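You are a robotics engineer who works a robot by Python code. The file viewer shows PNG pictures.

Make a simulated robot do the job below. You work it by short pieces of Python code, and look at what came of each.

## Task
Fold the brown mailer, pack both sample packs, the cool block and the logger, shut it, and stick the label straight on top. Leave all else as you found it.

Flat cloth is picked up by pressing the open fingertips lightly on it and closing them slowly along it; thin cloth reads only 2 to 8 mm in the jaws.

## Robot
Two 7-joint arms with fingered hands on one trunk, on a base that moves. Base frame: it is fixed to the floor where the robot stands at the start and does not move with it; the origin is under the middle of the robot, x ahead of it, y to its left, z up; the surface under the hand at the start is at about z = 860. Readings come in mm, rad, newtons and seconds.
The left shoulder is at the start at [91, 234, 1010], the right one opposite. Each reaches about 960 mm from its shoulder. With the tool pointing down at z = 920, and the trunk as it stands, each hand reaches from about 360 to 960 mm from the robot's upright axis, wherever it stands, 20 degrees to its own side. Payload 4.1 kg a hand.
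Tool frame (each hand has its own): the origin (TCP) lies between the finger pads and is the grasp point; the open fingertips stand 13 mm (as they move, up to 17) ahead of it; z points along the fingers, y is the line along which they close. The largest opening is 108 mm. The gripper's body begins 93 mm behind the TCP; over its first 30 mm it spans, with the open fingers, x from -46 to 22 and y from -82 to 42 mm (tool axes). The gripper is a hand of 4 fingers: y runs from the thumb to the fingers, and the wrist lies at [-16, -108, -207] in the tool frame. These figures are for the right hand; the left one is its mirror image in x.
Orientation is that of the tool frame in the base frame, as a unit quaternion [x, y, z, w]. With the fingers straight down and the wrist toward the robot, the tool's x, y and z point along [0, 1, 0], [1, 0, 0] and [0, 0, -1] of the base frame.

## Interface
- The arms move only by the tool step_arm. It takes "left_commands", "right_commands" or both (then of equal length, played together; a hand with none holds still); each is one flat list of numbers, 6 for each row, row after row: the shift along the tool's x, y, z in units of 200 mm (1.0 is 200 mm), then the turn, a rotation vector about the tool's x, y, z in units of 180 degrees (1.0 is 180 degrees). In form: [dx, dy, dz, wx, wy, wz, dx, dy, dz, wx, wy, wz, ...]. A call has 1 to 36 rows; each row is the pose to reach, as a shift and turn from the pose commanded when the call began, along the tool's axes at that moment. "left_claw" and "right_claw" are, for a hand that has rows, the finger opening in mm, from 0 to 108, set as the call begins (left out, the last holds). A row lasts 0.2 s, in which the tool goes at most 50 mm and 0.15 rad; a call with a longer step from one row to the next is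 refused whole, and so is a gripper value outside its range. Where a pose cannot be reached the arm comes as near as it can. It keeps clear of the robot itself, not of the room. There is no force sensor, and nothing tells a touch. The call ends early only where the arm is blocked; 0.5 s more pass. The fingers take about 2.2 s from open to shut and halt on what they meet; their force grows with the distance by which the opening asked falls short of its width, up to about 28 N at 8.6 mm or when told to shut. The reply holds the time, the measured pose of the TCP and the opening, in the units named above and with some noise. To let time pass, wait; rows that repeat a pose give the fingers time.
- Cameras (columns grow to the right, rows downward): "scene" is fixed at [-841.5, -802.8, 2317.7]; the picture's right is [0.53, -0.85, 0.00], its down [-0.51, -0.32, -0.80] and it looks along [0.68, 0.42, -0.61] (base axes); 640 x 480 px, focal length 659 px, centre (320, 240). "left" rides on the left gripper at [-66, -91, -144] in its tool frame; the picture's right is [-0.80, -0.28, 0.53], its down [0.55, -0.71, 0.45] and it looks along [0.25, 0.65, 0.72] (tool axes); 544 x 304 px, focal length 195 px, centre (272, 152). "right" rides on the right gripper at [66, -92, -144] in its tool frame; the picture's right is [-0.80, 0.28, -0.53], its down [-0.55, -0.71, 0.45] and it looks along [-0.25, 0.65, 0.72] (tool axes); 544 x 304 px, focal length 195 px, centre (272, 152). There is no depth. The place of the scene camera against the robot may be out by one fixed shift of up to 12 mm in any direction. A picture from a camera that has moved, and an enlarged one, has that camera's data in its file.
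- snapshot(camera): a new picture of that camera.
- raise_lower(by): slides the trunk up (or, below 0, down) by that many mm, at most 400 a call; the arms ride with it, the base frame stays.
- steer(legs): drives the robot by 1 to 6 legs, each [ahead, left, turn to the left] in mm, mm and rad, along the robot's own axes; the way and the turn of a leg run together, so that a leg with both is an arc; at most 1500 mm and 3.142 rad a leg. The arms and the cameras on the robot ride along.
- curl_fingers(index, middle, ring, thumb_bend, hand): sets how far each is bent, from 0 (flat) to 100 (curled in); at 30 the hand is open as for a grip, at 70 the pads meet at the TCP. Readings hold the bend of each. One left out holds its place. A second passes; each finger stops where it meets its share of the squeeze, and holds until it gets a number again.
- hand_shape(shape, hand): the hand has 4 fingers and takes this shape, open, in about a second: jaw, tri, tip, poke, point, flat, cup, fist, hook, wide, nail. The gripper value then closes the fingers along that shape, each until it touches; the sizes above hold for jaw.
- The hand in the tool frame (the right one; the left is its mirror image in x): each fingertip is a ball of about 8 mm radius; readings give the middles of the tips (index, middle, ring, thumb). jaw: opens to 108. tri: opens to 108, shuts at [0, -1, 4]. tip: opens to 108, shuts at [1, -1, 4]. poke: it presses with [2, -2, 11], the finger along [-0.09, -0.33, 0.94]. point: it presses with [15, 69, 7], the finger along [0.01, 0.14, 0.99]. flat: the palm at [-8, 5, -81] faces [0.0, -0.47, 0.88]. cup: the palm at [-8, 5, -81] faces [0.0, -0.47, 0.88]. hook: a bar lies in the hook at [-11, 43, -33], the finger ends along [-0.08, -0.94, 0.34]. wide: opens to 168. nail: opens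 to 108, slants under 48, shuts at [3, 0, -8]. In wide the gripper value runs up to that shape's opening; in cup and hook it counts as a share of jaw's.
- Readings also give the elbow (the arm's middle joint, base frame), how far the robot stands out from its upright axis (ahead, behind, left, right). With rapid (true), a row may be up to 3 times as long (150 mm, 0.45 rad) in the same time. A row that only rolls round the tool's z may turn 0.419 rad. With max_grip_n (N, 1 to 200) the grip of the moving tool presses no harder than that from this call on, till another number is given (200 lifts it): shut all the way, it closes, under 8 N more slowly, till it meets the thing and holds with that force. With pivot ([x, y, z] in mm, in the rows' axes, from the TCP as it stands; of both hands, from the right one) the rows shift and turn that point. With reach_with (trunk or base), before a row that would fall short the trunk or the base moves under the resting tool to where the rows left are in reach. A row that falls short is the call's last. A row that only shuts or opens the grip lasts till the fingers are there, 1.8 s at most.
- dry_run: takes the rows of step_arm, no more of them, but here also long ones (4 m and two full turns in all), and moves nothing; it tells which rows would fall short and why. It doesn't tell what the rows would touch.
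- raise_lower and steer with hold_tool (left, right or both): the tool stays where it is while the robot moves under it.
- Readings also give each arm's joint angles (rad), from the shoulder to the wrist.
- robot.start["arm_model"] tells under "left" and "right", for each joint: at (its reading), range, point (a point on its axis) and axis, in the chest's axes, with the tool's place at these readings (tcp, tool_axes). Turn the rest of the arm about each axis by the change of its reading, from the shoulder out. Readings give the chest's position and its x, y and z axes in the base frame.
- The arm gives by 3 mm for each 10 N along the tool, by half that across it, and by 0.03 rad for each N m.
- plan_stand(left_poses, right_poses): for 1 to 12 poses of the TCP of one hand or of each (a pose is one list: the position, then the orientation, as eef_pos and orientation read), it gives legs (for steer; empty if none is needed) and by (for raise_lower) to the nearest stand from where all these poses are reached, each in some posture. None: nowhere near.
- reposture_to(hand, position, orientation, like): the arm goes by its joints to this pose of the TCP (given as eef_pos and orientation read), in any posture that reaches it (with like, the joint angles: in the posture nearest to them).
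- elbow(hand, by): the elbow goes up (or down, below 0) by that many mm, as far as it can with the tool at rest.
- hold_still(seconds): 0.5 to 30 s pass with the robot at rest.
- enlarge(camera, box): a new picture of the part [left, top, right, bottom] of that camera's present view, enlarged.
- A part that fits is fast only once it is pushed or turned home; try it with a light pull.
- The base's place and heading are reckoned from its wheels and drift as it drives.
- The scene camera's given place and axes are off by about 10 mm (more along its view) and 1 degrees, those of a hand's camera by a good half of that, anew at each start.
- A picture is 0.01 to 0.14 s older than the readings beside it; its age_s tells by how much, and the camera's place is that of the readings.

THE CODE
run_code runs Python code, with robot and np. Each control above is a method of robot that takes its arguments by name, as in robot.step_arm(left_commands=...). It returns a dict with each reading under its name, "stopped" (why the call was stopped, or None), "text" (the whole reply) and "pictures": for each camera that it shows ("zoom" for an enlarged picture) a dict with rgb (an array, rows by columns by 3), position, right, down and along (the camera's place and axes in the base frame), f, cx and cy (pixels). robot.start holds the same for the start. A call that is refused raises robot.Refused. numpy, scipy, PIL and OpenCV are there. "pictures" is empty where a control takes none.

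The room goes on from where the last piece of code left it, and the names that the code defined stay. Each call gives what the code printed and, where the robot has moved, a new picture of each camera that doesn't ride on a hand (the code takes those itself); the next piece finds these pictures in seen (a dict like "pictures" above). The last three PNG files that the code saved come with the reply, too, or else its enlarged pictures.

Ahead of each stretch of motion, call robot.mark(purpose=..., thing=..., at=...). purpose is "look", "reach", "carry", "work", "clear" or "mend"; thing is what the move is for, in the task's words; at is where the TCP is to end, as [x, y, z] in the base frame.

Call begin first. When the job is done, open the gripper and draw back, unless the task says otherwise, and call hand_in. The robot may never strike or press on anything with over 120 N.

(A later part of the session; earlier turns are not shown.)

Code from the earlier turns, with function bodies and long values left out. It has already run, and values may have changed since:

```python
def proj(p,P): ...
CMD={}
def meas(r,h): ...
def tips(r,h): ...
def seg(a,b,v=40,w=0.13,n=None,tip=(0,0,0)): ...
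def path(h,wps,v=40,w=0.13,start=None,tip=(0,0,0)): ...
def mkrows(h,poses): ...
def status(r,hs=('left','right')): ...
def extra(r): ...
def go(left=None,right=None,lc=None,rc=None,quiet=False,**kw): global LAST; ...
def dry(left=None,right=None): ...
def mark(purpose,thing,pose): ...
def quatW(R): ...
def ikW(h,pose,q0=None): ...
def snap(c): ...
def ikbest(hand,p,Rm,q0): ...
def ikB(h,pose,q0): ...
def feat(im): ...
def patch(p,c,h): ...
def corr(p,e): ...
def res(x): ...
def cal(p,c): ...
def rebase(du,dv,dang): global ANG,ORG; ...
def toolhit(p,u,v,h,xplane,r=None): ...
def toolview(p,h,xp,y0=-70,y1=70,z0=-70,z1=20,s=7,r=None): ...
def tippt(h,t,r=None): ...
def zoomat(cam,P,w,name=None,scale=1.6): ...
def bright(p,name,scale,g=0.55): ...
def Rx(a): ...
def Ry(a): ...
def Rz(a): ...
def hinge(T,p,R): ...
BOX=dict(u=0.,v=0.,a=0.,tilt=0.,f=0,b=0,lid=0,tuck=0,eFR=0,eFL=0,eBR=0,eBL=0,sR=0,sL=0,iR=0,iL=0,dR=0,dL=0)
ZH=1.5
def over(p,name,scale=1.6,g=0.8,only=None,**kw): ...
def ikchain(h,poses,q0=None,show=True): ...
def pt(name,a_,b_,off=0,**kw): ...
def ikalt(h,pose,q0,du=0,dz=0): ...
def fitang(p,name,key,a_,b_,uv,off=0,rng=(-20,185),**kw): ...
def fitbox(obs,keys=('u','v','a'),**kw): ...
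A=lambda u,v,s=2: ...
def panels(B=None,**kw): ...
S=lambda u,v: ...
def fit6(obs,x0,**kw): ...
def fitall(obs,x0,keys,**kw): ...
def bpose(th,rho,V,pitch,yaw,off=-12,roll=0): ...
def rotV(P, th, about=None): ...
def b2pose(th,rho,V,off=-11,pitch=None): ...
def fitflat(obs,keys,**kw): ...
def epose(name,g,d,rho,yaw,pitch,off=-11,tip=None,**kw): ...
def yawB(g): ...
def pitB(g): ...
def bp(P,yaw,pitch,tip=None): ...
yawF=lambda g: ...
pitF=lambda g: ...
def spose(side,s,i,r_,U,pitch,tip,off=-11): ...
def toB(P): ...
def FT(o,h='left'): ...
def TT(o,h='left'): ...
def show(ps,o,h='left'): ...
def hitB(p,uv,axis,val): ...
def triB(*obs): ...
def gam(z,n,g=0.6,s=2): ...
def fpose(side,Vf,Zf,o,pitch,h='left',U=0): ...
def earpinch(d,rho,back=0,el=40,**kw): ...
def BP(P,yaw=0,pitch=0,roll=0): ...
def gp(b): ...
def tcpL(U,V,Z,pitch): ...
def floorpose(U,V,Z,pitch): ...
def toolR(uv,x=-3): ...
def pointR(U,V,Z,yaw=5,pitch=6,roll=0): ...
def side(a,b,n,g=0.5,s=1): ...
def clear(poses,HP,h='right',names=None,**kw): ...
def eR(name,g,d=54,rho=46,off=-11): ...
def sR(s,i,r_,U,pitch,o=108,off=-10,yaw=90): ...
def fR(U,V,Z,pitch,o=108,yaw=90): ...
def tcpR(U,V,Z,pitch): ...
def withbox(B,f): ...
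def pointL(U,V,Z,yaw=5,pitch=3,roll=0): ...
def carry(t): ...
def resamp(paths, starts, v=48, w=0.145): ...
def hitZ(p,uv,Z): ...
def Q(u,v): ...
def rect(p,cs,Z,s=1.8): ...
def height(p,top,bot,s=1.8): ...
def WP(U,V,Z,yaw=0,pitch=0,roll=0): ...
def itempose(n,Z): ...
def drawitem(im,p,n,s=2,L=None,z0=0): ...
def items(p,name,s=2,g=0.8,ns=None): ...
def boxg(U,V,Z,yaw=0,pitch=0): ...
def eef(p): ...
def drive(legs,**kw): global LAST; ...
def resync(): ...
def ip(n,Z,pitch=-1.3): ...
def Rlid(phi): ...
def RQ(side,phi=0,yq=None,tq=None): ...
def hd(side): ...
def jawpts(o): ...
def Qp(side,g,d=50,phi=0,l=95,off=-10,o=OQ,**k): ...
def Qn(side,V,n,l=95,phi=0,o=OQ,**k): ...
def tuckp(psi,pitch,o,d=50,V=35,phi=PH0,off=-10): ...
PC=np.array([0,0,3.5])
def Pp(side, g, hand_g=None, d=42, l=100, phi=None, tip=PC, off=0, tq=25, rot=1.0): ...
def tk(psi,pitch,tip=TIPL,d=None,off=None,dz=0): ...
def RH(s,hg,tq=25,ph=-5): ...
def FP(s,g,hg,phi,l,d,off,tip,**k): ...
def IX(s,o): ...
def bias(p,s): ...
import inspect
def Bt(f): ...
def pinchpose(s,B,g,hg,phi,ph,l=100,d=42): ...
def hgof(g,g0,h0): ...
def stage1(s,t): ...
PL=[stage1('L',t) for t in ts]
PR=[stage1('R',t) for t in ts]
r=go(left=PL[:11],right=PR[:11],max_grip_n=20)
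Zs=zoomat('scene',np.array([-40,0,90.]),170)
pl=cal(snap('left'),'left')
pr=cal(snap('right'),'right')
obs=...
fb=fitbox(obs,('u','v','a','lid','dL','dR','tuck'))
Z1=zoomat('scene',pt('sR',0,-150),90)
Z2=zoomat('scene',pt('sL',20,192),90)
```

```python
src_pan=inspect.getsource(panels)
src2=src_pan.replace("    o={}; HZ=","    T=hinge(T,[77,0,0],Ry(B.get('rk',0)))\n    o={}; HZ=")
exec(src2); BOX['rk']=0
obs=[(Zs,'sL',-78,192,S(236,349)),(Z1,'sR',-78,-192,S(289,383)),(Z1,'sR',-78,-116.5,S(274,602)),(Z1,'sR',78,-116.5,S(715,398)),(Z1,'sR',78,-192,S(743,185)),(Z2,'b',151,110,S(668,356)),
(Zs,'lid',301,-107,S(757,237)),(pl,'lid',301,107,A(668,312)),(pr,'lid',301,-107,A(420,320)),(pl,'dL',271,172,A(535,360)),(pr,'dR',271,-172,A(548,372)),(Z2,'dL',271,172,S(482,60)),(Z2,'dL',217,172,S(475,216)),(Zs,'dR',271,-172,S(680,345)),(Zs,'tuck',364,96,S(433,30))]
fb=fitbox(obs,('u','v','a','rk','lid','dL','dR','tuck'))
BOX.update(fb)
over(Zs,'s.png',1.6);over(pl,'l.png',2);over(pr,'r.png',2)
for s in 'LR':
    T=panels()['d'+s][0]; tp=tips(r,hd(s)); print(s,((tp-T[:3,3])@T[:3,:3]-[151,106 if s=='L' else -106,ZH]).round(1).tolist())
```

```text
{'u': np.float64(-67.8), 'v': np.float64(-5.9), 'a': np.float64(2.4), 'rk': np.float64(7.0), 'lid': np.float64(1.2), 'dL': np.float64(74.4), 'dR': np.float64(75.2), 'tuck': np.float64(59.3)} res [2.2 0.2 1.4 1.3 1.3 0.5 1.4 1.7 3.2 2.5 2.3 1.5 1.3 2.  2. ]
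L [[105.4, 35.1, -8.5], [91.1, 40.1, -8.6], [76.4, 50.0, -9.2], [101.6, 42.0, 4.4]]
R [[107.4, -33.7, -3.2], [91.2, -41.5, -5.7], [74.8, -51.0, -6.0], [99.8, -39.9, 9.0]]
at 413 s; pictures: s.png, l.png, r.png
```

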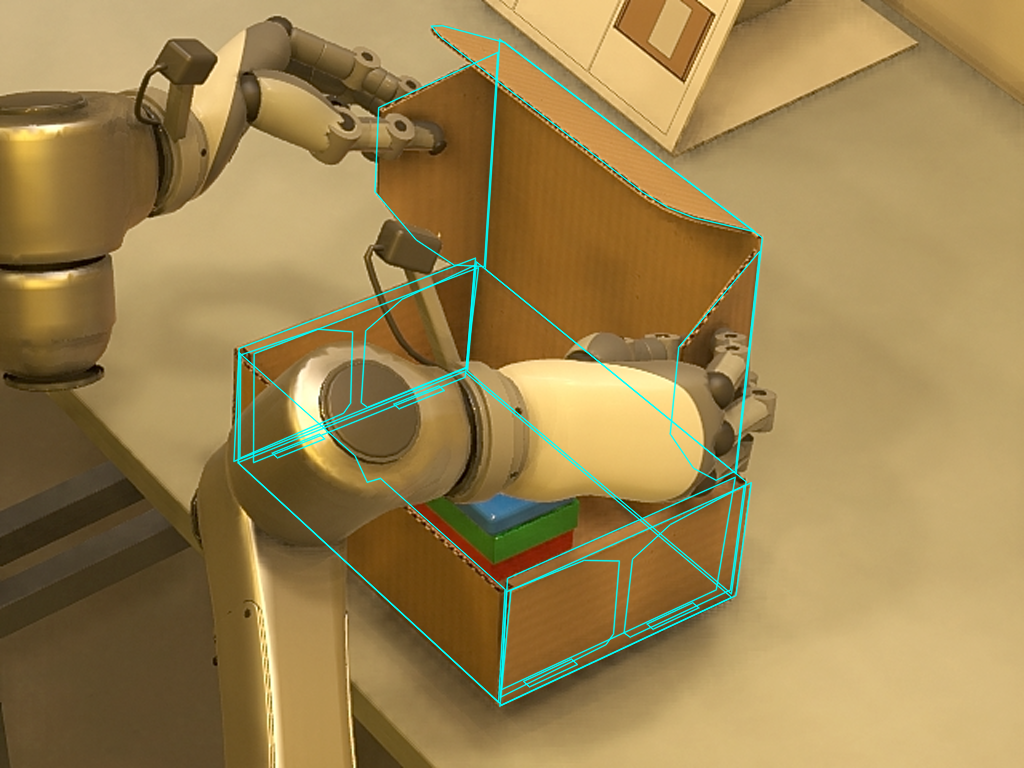

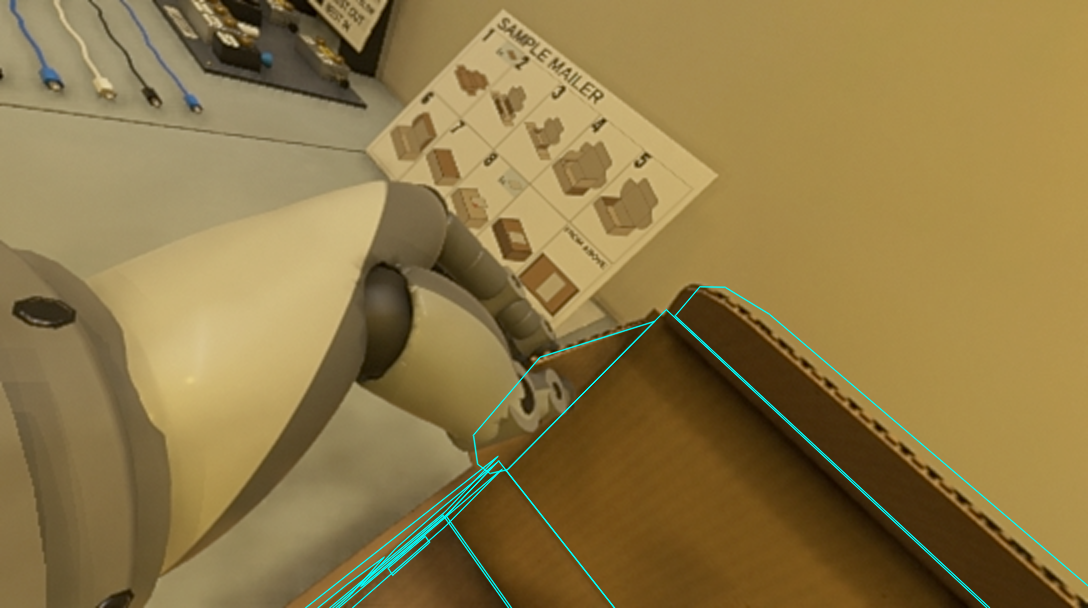

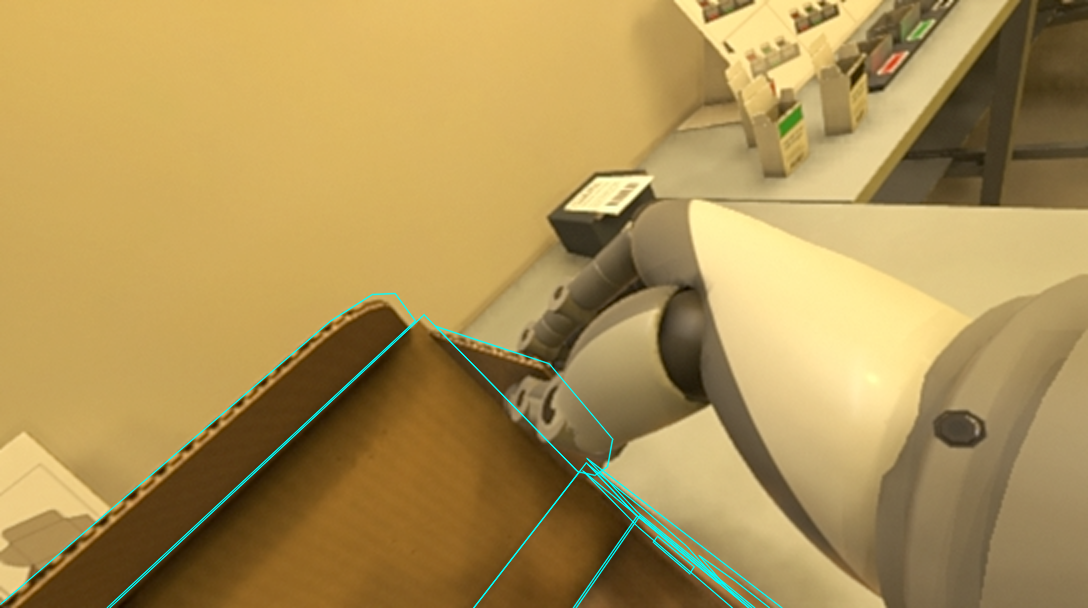

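```python
for s in 'LR':
    T=panels()['d'+s][0]; p,R=meas(r,hd(s)); X=p+R@PC; print(s,((X-T[:3,3])@T[:3,:3]-[151,106 if s=='L' else -106,ZH]).round(1))
Bs=dict(u=-67.8,v=-4,a=2.4,rk=7.0); B2=dict(u=-64,v=-4,a=0,rk=0)
def st2(s,t):
    B={k:Bs[k]+(B2[k]-Bs[k])*min(1,t*1.3) for k in Bs}
    g0=(20.5+79.5*11/16) if s=='L' else (36.4+63.6*11/16); g=g0+(103-g0)*t
    h0=float(np.interp(g0,[50,100],[50,66]))
    return pinchpose(s,B,g,h0+(66-h0)*t,1.2+6.8*t**2,10*t,l=101,d=39.5)
off={s:CMD[hd(s)][0]-st2(s,0)[0] for s in 'LR'}; print(off)
ts=np.linspace(0,1,8)[1:]
PP={s:[(st2(s,t)[0]+off[s]*(1-t),st2(s,t)[1]) for t in ts] for s in 'LR'}
for s in 'LR': print([p[0].round().tolist() for p in PP[s]])
d=dry(PP['L'],PP['R'])
```

```text
L [100.1  38.   -3.7]
R [ 99.3 -38.2   0.9]
{'L': array([ 3.99428979, -0.28901485, -3.76034871]), 'R': array([ 3.83044456, -1.36564464, -3.79777962])}
[[-18.0, 112.0, 179.0], [-22.0, 109.0, 179.0], [-27.0, 106.0, 178.0], [-32.0, 103.0, 177.0], [-37.0, 100.0, 175.0], [-41.0, 97.0, 174.0], [-44.0, 94.0, 173.0]]
[[-11.0, -116.0, 178.0], [-17.0, -114.0, 178.0], [-23.0, -112.0, 177.0], [-30.0, -109.0, 176.0], [-37.0, -107.0, 174.0], [-41.0, -105.0, 173.0], [-44.0, -102.0, 172.0]]
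dry: every row is in reach
left fingertips at the last pose, as now bent (base frame): [[464.0, 232.0, 1037.0], [461.0, 234.0, 1022.0], [453.0, 239.0, 1007.0], [453.0, 223.0, 1032.0]]
right fingertips at the last pose, as now bent (base frame): [[396.0, 40.0, 1040.0], [389.0, 40.0, 1023.0], [381.0, 41.0, 1007.0], [392.0, 54.0, 1033.0]]
at 413 s; pictures: scene
```

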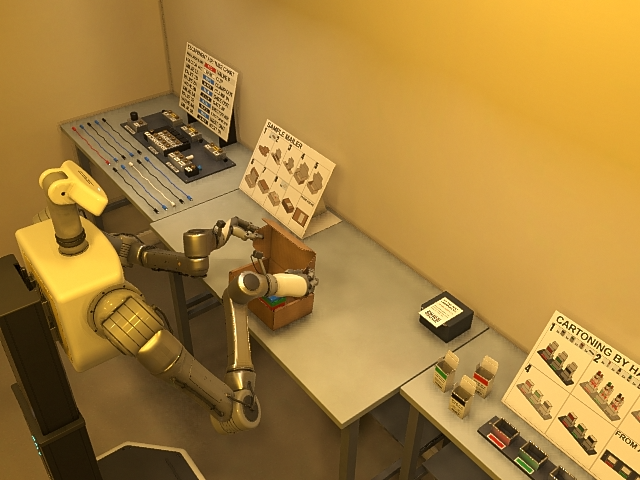

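```python
def st2(s,t):
    B={k:Bs[k]+(B2[k]-Bs[k])*min(1,t*1.3) for k in Bs}
    g0=(20.5+79.5*11/16) if s=='L' else (36.4+63.6*11/16); g=g0+(103-g0)*t
    h0=float(np.interp(g0,[50,100],[50,66]))
    return pinchpose(s,B,g,h0+(66-h0)*t,1.2+6.8*t**2,10*t,l=100,d=38.5)
off={s:CMD[hd(s)][0]-st2(s,0)[0] for s in 'LR'}
PP={s:[(st2(s,t)[0]+off[s]*(1-t),st2(s,t)[1]) for t in ts] for s in 'LR'}
mark('work','lid side flaps of the mailer',PP['R'][-1])
r=go(left=PP['L'],right=PP['R'])
BOX.update(B2); BOX.update(dL=98,dR=98,lid=8)
S0=snap('scene')
Zs=zoomat('scene',np.array([-50,0,90.]),170); over(Zs,'s.png',1.6)
pl=cal(snap('left'),'left'); over(pl,'l.png',2)
pr=cal(snap('right'),'right'); over(pr,'r.png',2)
```

```text
>> left joints allow a turn about the tool's z of: [6.283, -1.396]
>> right joints allow a turn about the tool's z of: [0.873, -5.934]
t 414.8 stopped None
left pos [-42.8 100.  170.2] err [-0.   5.4 -1.9] rot [-0.1  0.3  1.6] open 0.6 q [ 0.44  0.46 -0.99  2.02 -0.76 -1.59  2.68]
   tips tool [[-9.6, 9.8, 5.7], [9.3, 7.3, 4.7], [27.2, 2.0, -1.4], [-0.8, -8.3, 1.5]] 
   tips W [[-31.8, 105.5, 178.5], [-38.0, 106.7, 160.5], [-49.6, 106.8, 144.7], [-44.4, 91.7, 170.0]]
right pos [ -44.6 -109.2  171.5] err [-1.4 -6.6  0.5] rot [-0.3 -0.3 -1.5] open 2.1 q [ 0.32  0.28 -0.84  1.98 -0.87 -1.42  2.51]
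   tips tool [[1.9, 11.3, 5.9], [-11.6, 10.0, 4.0], [-26.8, 3.0, 0.3], [1.4, -6.5, 1.4]] 
   tips W [[-34.6, -117.3, 172.6], [-39.8, -119.1, 160.1], [-49.1, -116.5, 145.9], [-45.4, -102.5, 172.0]]
at 415 s; pictures: scene, s.png, l.png, r.png
```

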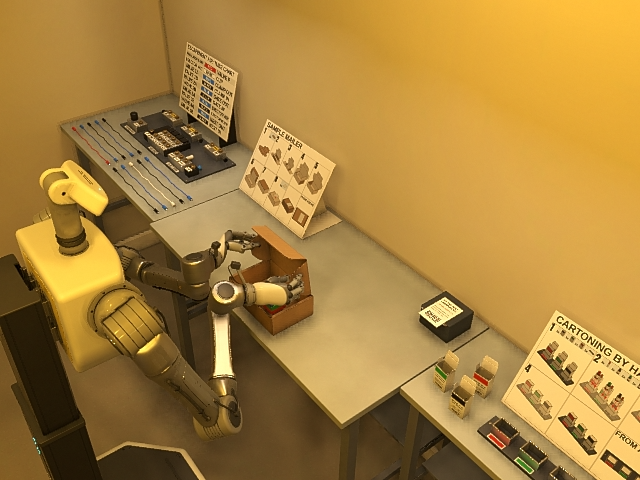

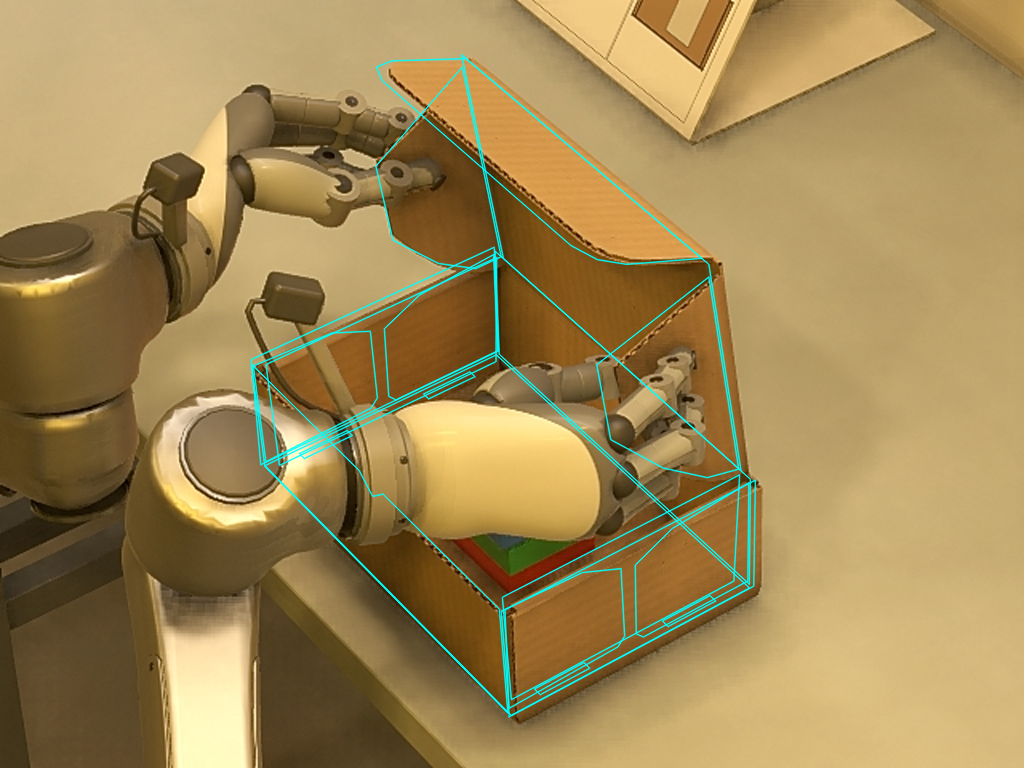

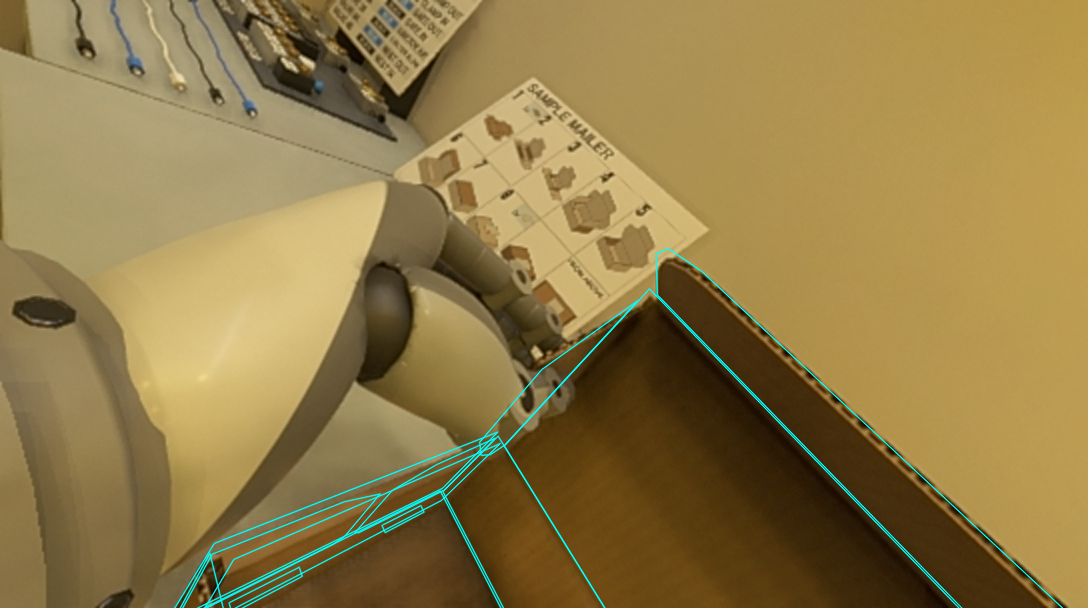

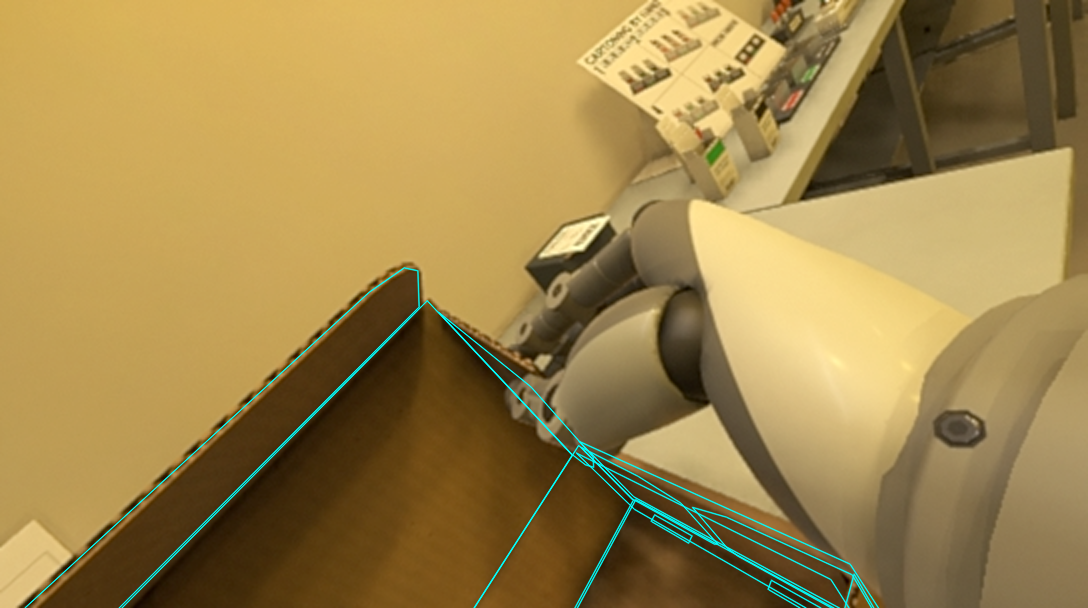

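```python
Z1=zoomat('scene',pt('sR',30,-192),80); gam(Z1,'a.png',0.7,1.6)
Z2=zoomat('scene',pt('dL',200,130),80); gam(Z2,'b.png',0.7,1.6)
obs=[(Zs,'sL',-78,192,S(256,369)),(Zs,'sR',-78,-192,S(514,614)),(Zs,'sR',-78,-116.5,S(518,719)),(Zs,'sR',78,-116.5,S(759,592)),(Zs,'sR',78,-192,S(760,488)),
(Zs,'lid',301,-107,S(719,264)),(pl,'lid',301,107,A(652,298)),(pr,'lid',301,-107,A(427,303)),(pl,'dL',271,172,A(535,365)),(pr,'dR',271,-172,A(537,370)),(Zs,'dL',217,172,S(393,240)),(Zs,'dR',271,-172,S(620,358)),(Zs,'tuck',364,96,S(388,70))]
fb=fitbox(obs,('u','v','a','rk','lid','dL','dR','tuck'))
BOX.update(fb); over(Zs,'s.png',1.6)
for s in 'LR':
    T=panels()['d'+s][0]; tp=tips(r,hd(s)); print(s,((tp-T[:3,3])@T[:3,:3]-[151,106 if s=='L' else -106,ZH]).round(1).tolist())
```

```text
{'u': np.float64(-64.9), 'v': np.float64(-9.7), 'a': np.float64(1.2), 'rk': np.float64(0.4), 'lid': np.float64(6.8), 'dL': np.float64(91.2), 'dR': np.float64(95.2), 'tuck': np.float64(58.9)} res [0.5 0.7 0.7 2.6 3.7 1.  2.5 4.8 3.3 2.2 2.4 5.1 1.6]
L [[105.0, 28.6, -8.1], [87.9, 36.8, -9.5], [73.5, 50.2, -10.2], [98.1, 42.6, 5.2]]
R [[100.1, -36.5, -4.6], [88.2, -43.0, -6.8], [75.2, -54.1, -5.1], [100.6, -48.4, 9.4]]
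at 415 s; pictures: a.png, b.png, s.png
```

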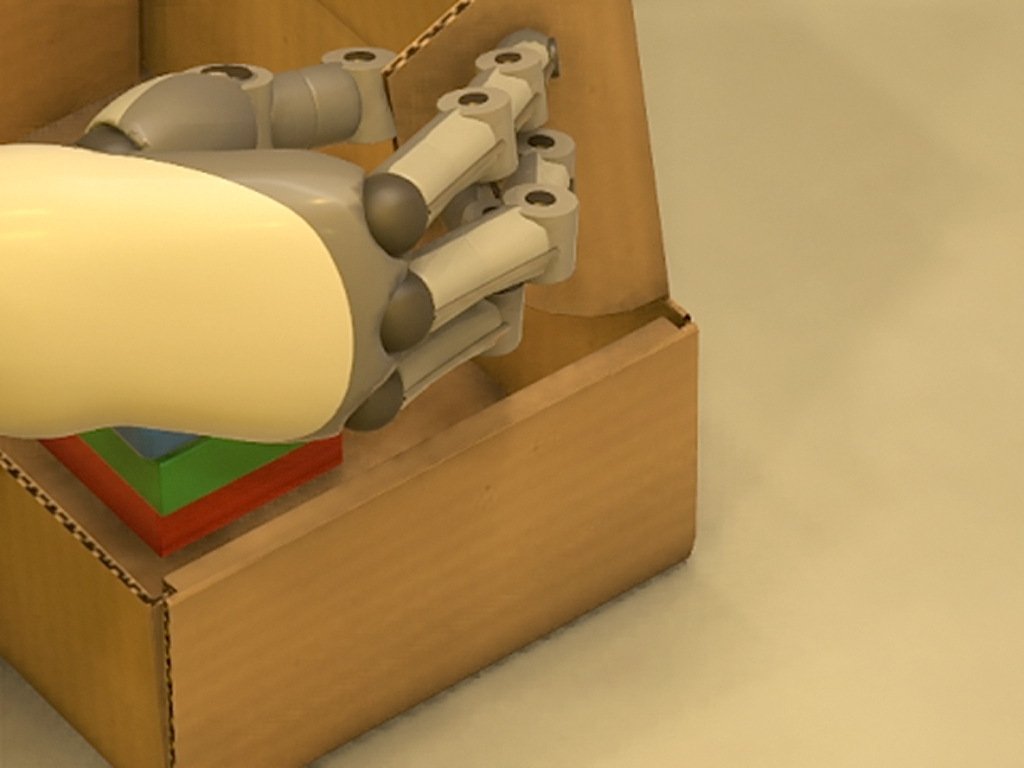

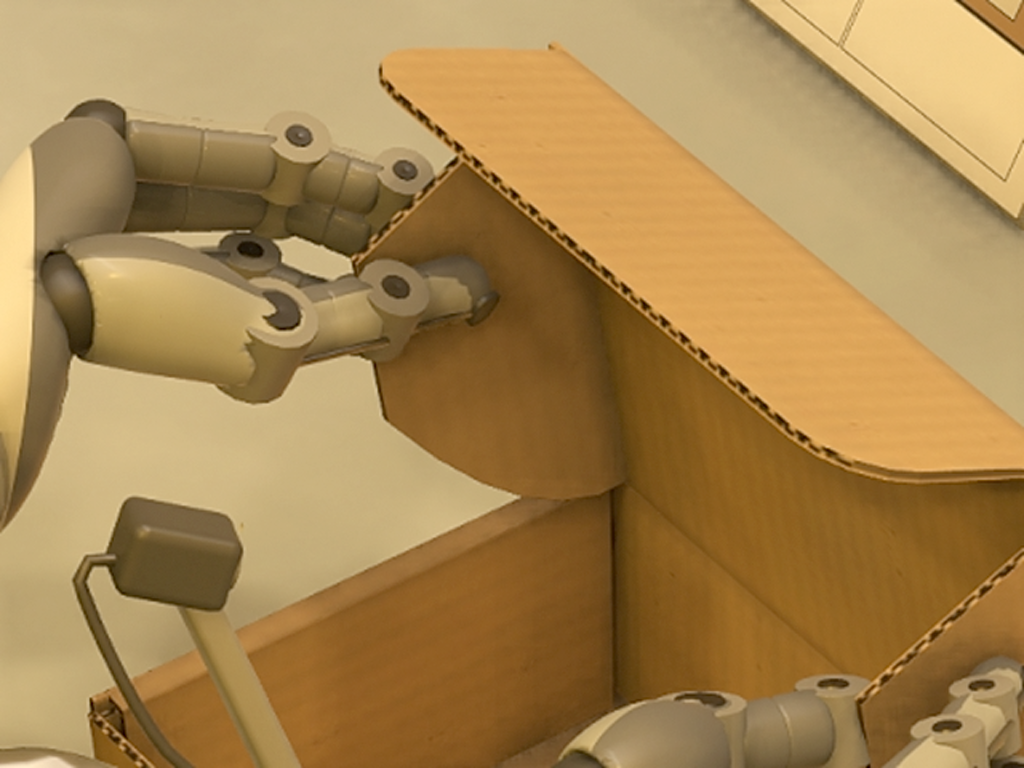

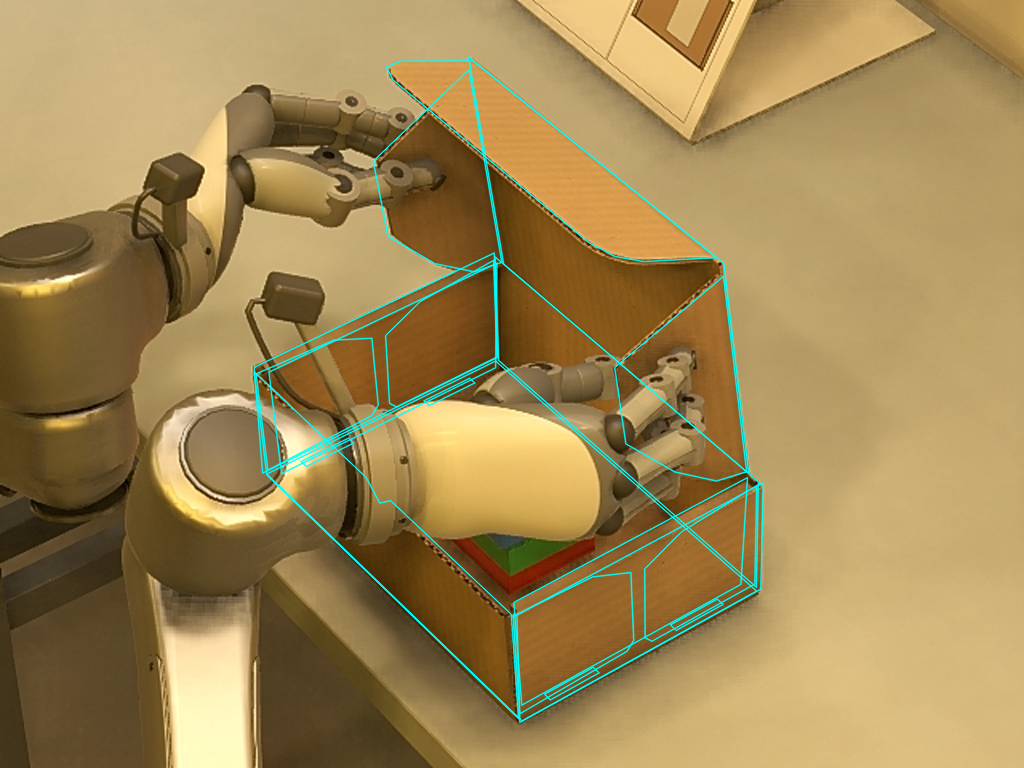

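```python
B3=dict(u=-64,v=-4,a=0,rk=0)
keys=[(106.5,10,11.5),(110,13,13.5),(110,18,16.5),(110,23,19.5),(110,28,22.5),(110,33,25.5),(109,37,28),(108,41,30),(107,44,31)]
PP={s:[pinchpose(s,B3,g,66,f,ph,l=100,d=38.5) for g,f,ph in keys] for s in 'LR'}
for s in 'LR':
    print(withbox(B3,lambda:clear([PP[s][-1]],jawpts(2),h=hd(s),lid=42,dR=97,dL=97,tuck=60)))
d=robot.dry_run(left_commands=mkrows('left',PP['L']),right_commands=mkrows('right',PP['R'])); print(d['text'][:300])
if d['text'].startswith('every row'):
    mark('work','lid of the mailer',PP['R'][-1])
    r=go(left=PP['L'],right=PP['R'])
    BOX.update(u=-65,v=-8,a=0.5,rk=0,dL=96,dR=96,lid=41)
    S0=snap('scene')
    Zs=zoomat('scene',np.array([-60,0,90.]),170); over(Zs,'s.png',1.6)
    pl=cal(snap('left'),'left'); over(pl,'l.png',2)
    pr=cal(snap('right'),'right'); over(pr,'r.png',2)
```

```text
{'f': (14.5, 0, 11), 'lid': (22.5, 0, 0), 'eFL': (18.3, 0, 2), 'dL': (-7.8, 0, 1), 'sL': (11.7, 0, 2), 'iL': (9.8, 0, 2), 'table': (19.8, 0, 17)}
{'f': (13.2, 0, 11), 'lid': (23.8, 0, 0), 'eFR': (17.0, 0, 2), 'dR': (-7.7, 0, 1), 'sR': (10.4, 0, 2), 'iR': (8.4, 0, 2), 'table': (18.4, 0, 17)}
left hand would fall short: row 9 (row 9: joint 7 at its end (1 is at the shoulder); short by 8.0 mm and 0.035 rad; another posture of the arm reaches the last pose; with reach_with the robot looks for a place from which the rows are in reach)
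right hand would fall short: row 9 (row 9: joint 7 at it
at 415 s; pictures: scene
```

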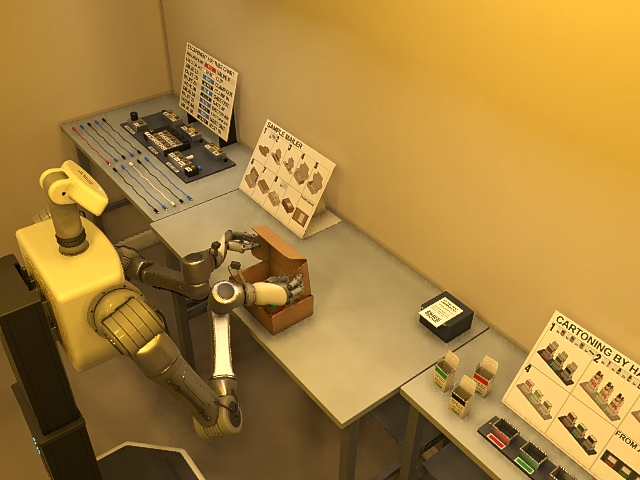

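```python
keys=[(106.5,10,11),(110,13,12.5),(110,18,15),(110,23,17.5),(110,28,20),(110,33,22),(109,37,23.5),(108,41,25),(107,44,26)]
PP={s:[pinchpose(s,B3,g,66,f,ph,l=100,d=38.5) for g,f,ph in keys] for s in 'LR'}
for s in 'LR':
    print(withbox(B3,lambda:clear([PP[s][-1]],jawpts(2),h=hd(s),lid=42,dR=97,dL=97,tuck=60)))
d=robot.dry_run(left_commands=mkrows('left',PP['L']),right_commands=mkrows('right',PP['R'])); print(d['text'][:600])
if d['text'].startswith('every row'):
    mark('work','lid of the mailer',PP['R'][-1])
    r=go(left=PP['L'],right=PP['R'],max_grip_n=16)
    BOX.update(u=-65,v=-8,a=0.5,rk=0,dL=96,dR=96,lid=41)
    S0=snap('scene')
    Zs=zoomat('scene',np.array([-60,0,90.]),170); over(Zs,'s.png',1.6)
    pl=cal(snap('left'),'left'); over(pl,'l.png',2)
    pr=cal(snap('right'),'right'); over(pr,'r.png',2)
```

```text
{'f': (20.3, 0, 11), 'lid': (22.0, 0, 0), 'eFL': (17.3, 0, 2), 'dL': (-7.7, 0, 1), 'sL': (11.5, 0, 2), 'iL': (9.6, 0, 2)}
{'f': (19.0, 0, 11), 'lid': (23.3, 0, 0), 'eFR': (15.9, 0, 2), 'dR': (-7.7, 0, 0), 'sR': (10.2, 0, 2), 'iR': (8.2, 0, 2)}
every row is in reach
left fingertips at the last pose, as now bent (base frame): [[425.0, 246.0, 994.0], [425.0, 248.0, 974.0], [419.0, 250.0, 957.0], [411.0, 236.0, 982.0]]
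right fingertips at the last pose, as now bent (base frame): [[355.0, 54.0, 995.0], [353.0, 52.0, 975.0], [349.0, 55.0, 957.0], [351.0, 69.0, 984.0]]
>> left joints allow a turn about the tool's z of: [4.538, -1.571]
>> right joints allow a turn about the tool's z of: [1.571, -4.712]
t 417.3 stopped None
left pos [-88.6  94.8 127.2] err [-1.   2.7  3.6] rot [-0.2 -0.6  1.2] open 2.1 q [ 0.21  0.41 -0.97  1.81 -1.28 -1.34  3.01]
   tips tool [[-9.5, 11.4, 6.3], [10.7, 9.5, 6.4], [27.7, 3.3, 0.3], [-0.8, -6.9, 1.7]] 
   tips W [[-79.3, 101.5, 138.6], [-78.7, 103.1, 118.3], [-85.6, 102.4, 100.5], [-89.4, 87.7, 126.7]]
right pos [ -90.6 -107.4  125.8] err [-2.5 -7.5  3.6] rot [ 0.6 -0.8 -1.4] open 1.5 q [ 0.19  0.35 -0.94  1.79 -1.32 -1.27  3.  ]
   tips tool [[12.4, 15.0, 5.9], [-10.9, 10.0, 4.5], [-26.8, 2.5, -1.3], [1.1, -6.6, 2.1]] 
   tips W [[-80.6, -117.2, 140.6], [-82.3, -116.9, 116.8], [-89.3, -114.5, 99.8], [-90.9, -100.4, 125.7]]
at 417 s; pictures: scene, s.png, l.png, r.png
```

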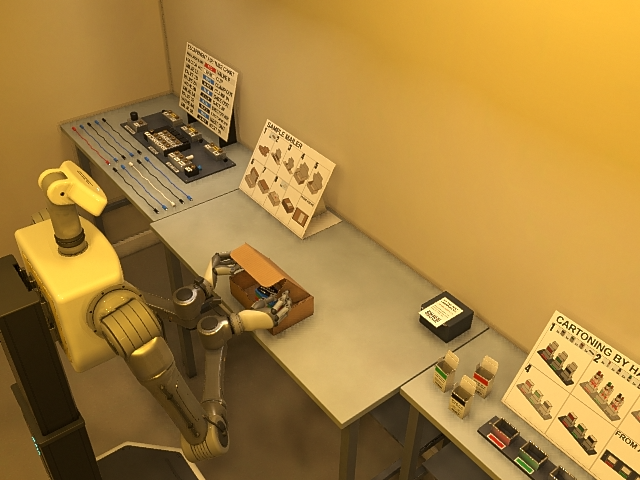

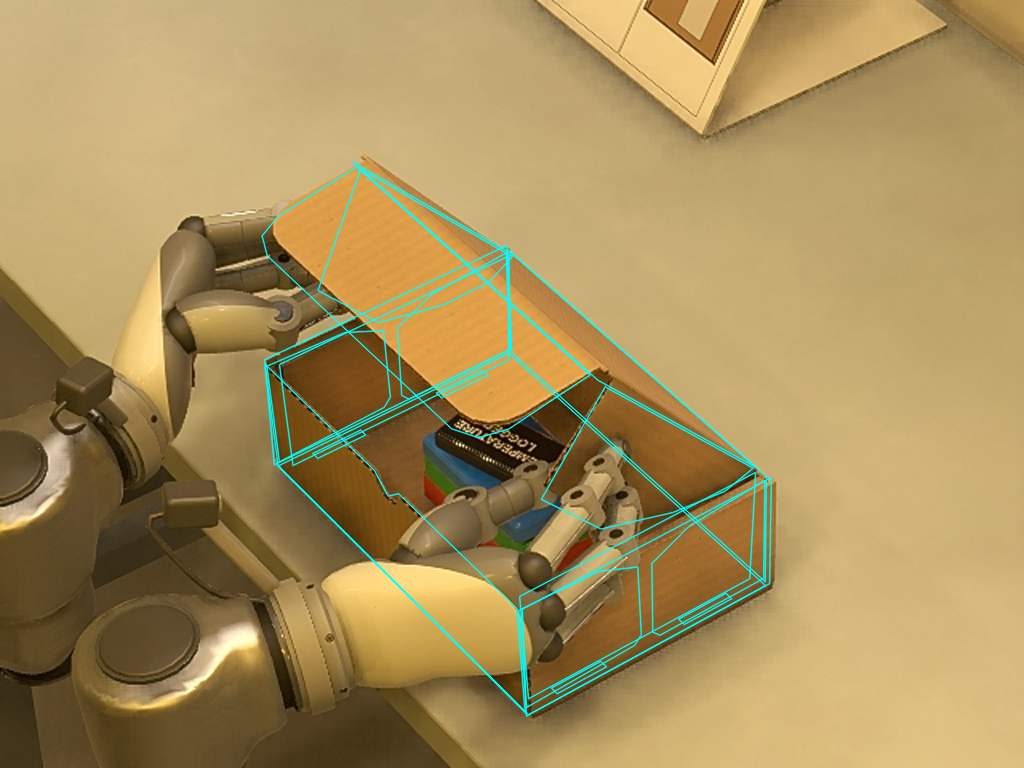

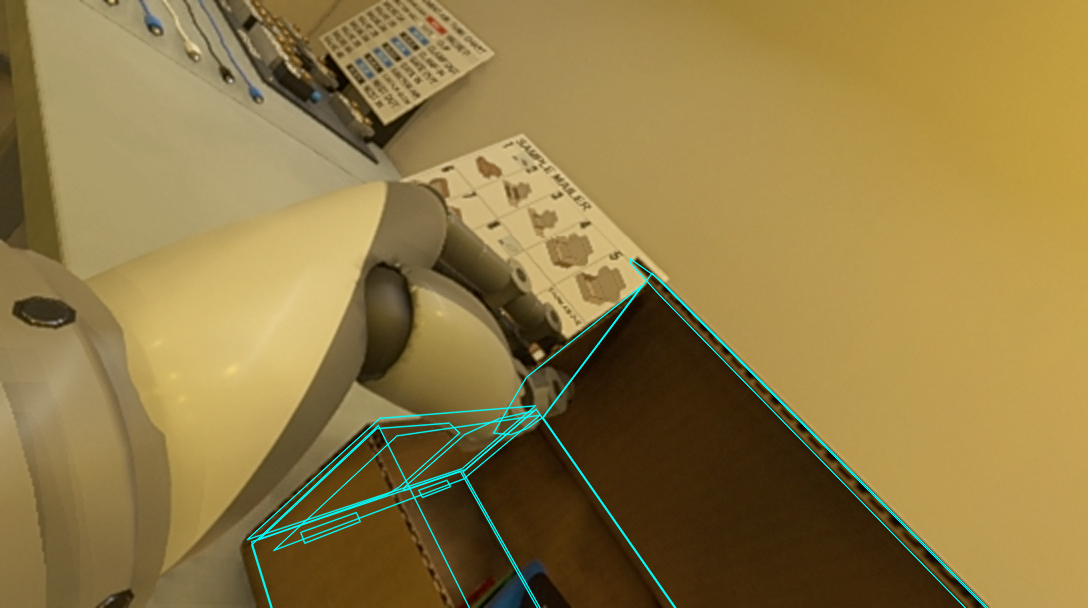

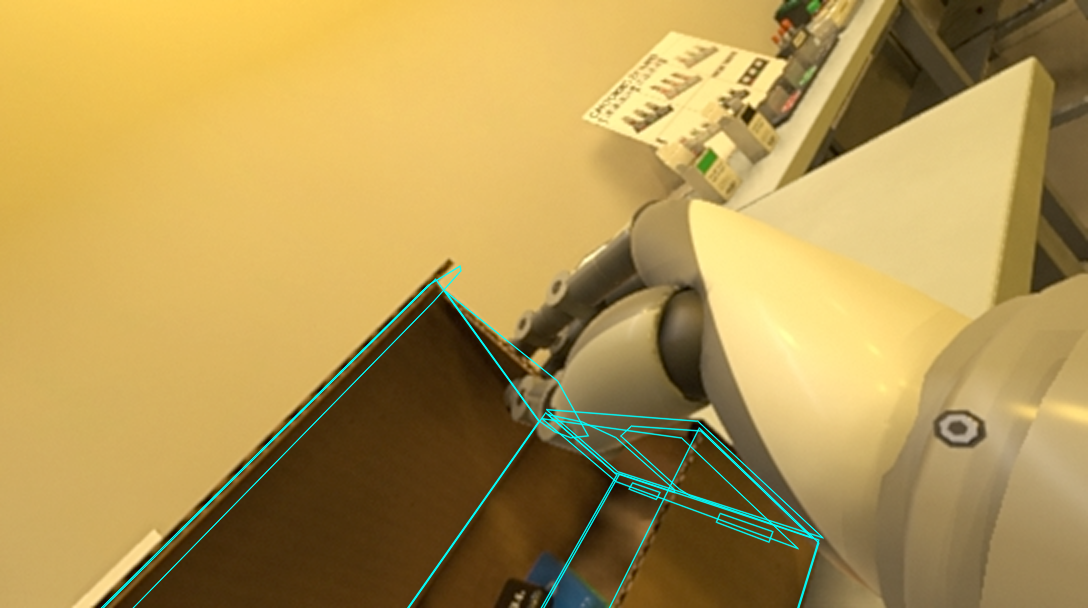

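```python
Z1=zoomat('scene',pt('sR',30,-192),70); gam(Z1,'a.png',0.6,1.6)
Z2=zoomat('right',pt('dL',180,147),110); gam(Z2,'b.png',0.45,2)
Z3=zoomat('left',pt('dR',180,-147),110); gam(Z3,'c.png',0.45,2)
print(proj(pr,pt('dL',180,147)),proj(pl,pt('dR',180,-147)))
```

```text
[143.02964278 437.53790651] [397.3044829  436.79961513]
at 417 s; pictures: a.png, b.png, c.png
```

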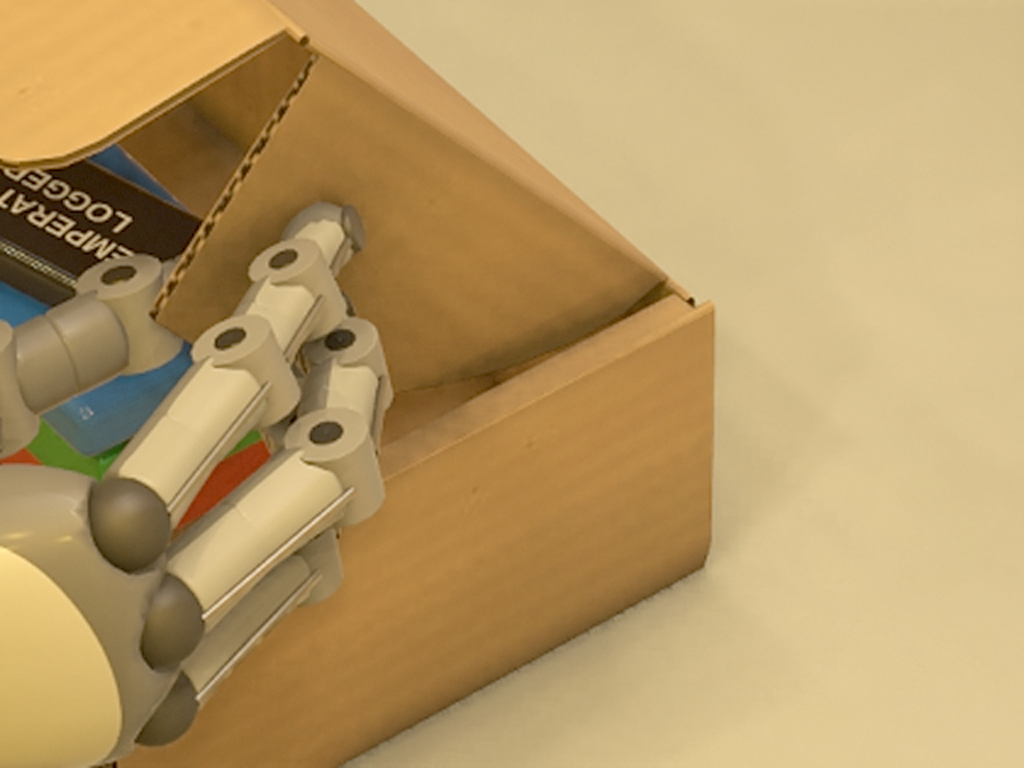

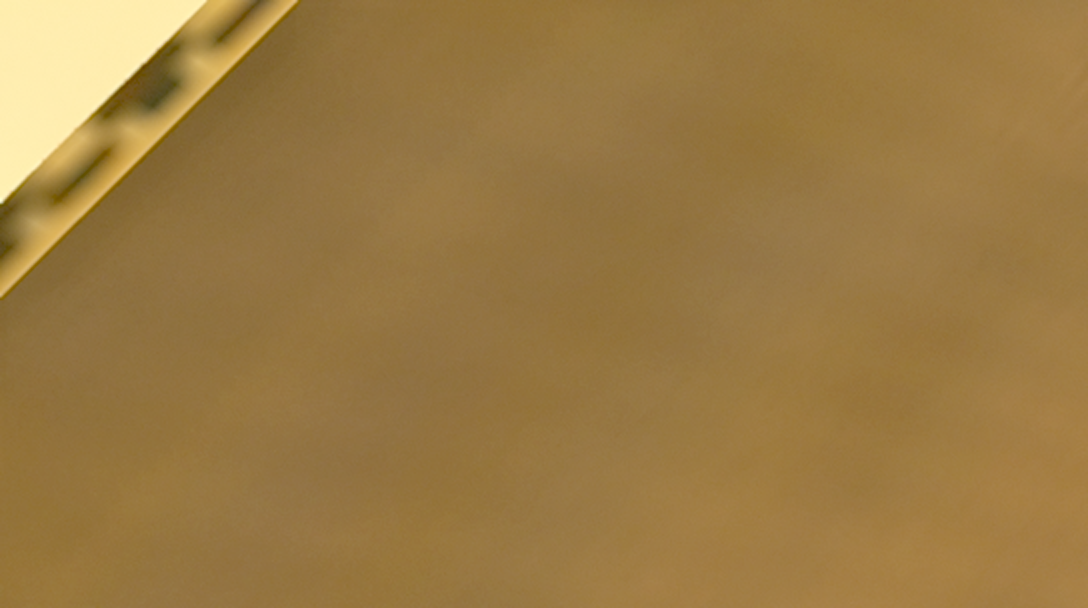

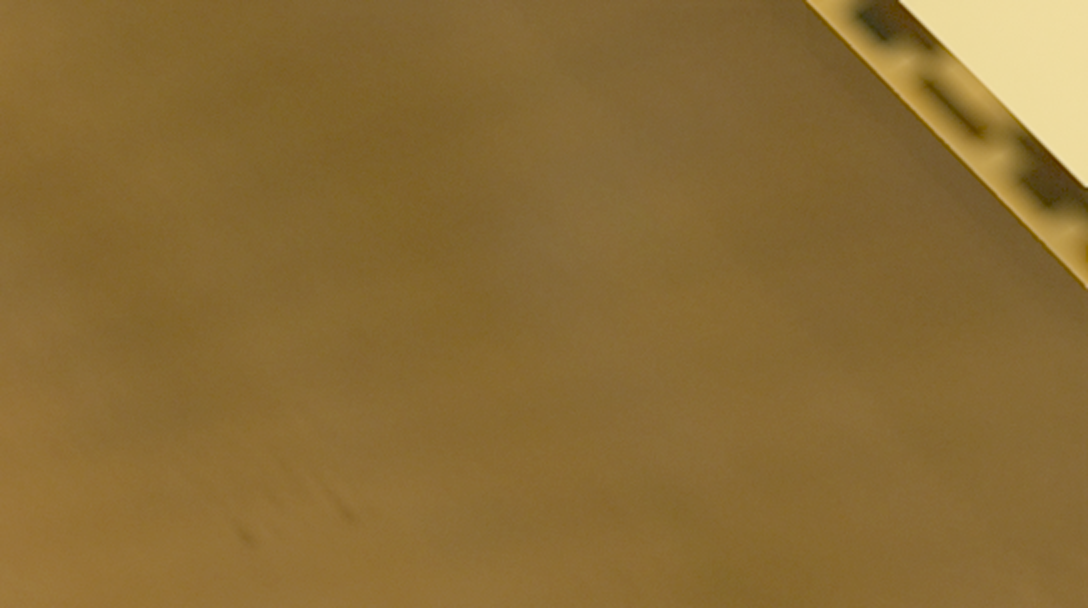

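```python
obs=[(Zs,'sL',-78,192,S(268,363)),(Zs,'sR',-78,-116.5,S(531,715)),(Zs,'sR',78,-116.5,S(773,587)),(Zs,'sR',78,-192,S(775,482)),
(Zs,'lid',301,-107,S(609,376)),(Zs,'lid',301,107,S(362,157)),(pl,'lid',301,107,A(650,276)),(pr,'lid',301,-107,A(436,283)),(Z1,'dR',271,-172,S(155,316)),(Zs,'tuck',364,96,S(273,228)),(Zs,'tuck',364,-96,S(497,422)),(pl,'f',-151,115,A(377,430)),(pr,'f',-151,-115,A(697,430))]
fb=fitbox(obs,('u','v','a','lid','dR','tuck')); BOX.update(fb)
B4=dict(u=-64,v=-6.5,a=0.3,rk=0)
keys=[(107,47,25.5),(105,50,24.5),(98,51,24),(91,50.5,24)]
PP={s:[pinchpose(s,dict(B4,v=-4-2.5*(i+1)/4),g,66-i*0.7,f,ph,l=100,d=38.5) for i,(g,f,ph) in enumerate(keys)] for s in 'LR'}
for s in 'LR':
    print(withbox(B4,lambda:clear(PP[s],jawpts(2),h=hd(s),lid=48,dR=90,dL=90,tuck=60)))
d=robot.dry_run(left_commands=mkrows('left',PP['L']),right_commands=mkrows('right',PP['R'])); print(d['text'][:600])
```

```text
{'u': np.float64(-63.4), 'v': np.float64(-9.8), 'a': np.float64(0.8), 'lid': np.float64(39.1), 'dR': np.float64(98.4), 'tuck': np.float64(57.5)} res [1.1 0.4 3.  3.4 1.1 0.8 4.1 3.8 0.4 1.5 4.  2.9 3. ]
{'f': (11.9, 2, 11), 'lid': (16.2, 0, 0), 'eFL': (2.1, 2, 2), 'dL': (-9.9, 2, 0), 'sL': (-3.1, 2, 2), 'iL': (-1.2, 2, 2)}
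{'f': (10.9, 2, 11), 'lid': (17.5, 0, 0), 'eFR': (1.0, 2, 2), 'dR': (-9.6, 0, 2), 'sR': (-3.6, 2, 2), 'iR': (-2.9, 2, 2)}
every row is in reach
left fingertips at the last pose, as now bent (base frame): [[424.0, 256.0, 981.0], [424.0, 258.0, 962.0], [417.0, 260.0, 944.0], [409.0, 247.0, 970.0]]
right fingertips at the last pose, as now bent (base frame): [[349.0, 39.0, 985.0], [345.0, 40.0, 963.0], [338.0, 44.0, 945.0], [342.0, 59.0, 971.0]]
at 417 s; pictures: scene
```

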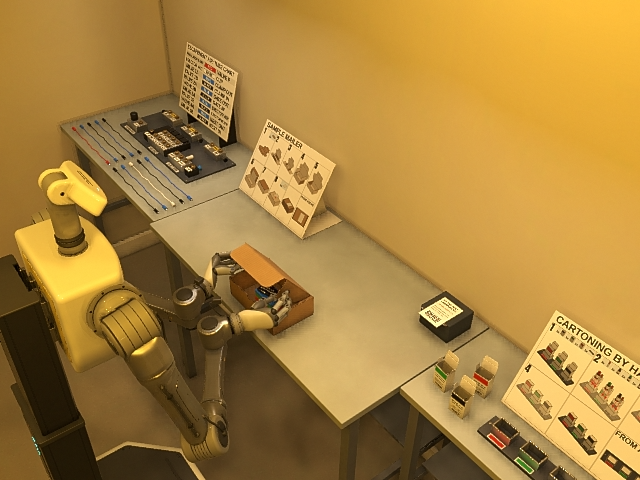

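```python
mark('work','lid of the mailer',PP['R'][-1])
r=go(left=PP['L'],right=PP['R'])
BOX.update(dL=88,dR=88,lid=46)
S0=snap('scene')
Zs=zoomat('scene',np.array([-60,0,90.]),170); over(Zs,'s.png',1.6)
Z1=zoomat('scene',pt('sR',30,-192),70); gam(Z1,'a.png',0.6,1.6)
pl=cal(snap('left'),'left'); over(pl,'l.png',2,g=0.55)
pr=cal(snap('right'),'right')
```

```text
>> left joints allow a turn about the tool's z of: [4.712, -1.745]
>> right joints allow a turn about the tool's z of: [1.745, -4.712]
t 418.6 stopped None
left pos [-93.4  99.1 113.2] err [ 0.3 -1.   1.9] rot [-0.2 -0.5  1.3] open 1.6 q [ 0.18  0.44 -0.97  1.83 -1.26 -1.31  3.  ]
   tips tool [[-8.9, 9.7, 4.7], [9.9, 8.6, 5.3], [27.7, 3.3, 0.3], [-0.8, -6.9, 1.7]] 
   tips W [[-85.7, 104.5, 123.5], [-85.1, 106.8, 104.8], [-91.2, 107.1, 86.6], [-94.5, 92.0, 112.7]]
right pos [ -94.1 -116.3  112. ] err [-1.4 -2.9  1.8] rot [ 0.3 -0.4 -0.9] open 0.3 q [ 0.17  0.42 -0.95  1.82 -1.27 -1.23  3.  ]
   tips tool [[11.0, 11.0, 5.9], [-9.9, 8.8, 4.5], [-27.2, 3.5, -0.5], [1.1, -6.6, 2.1]] 
   tips W [[-84.6, -122.0, 124.5], [-86.2, -124.3, 103.6], [-92.4, -124.6, 85.9], [-94.8, -109.3, 111.8]]
at 419 s; pictures: scene, s.png, a.png, l.png
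```

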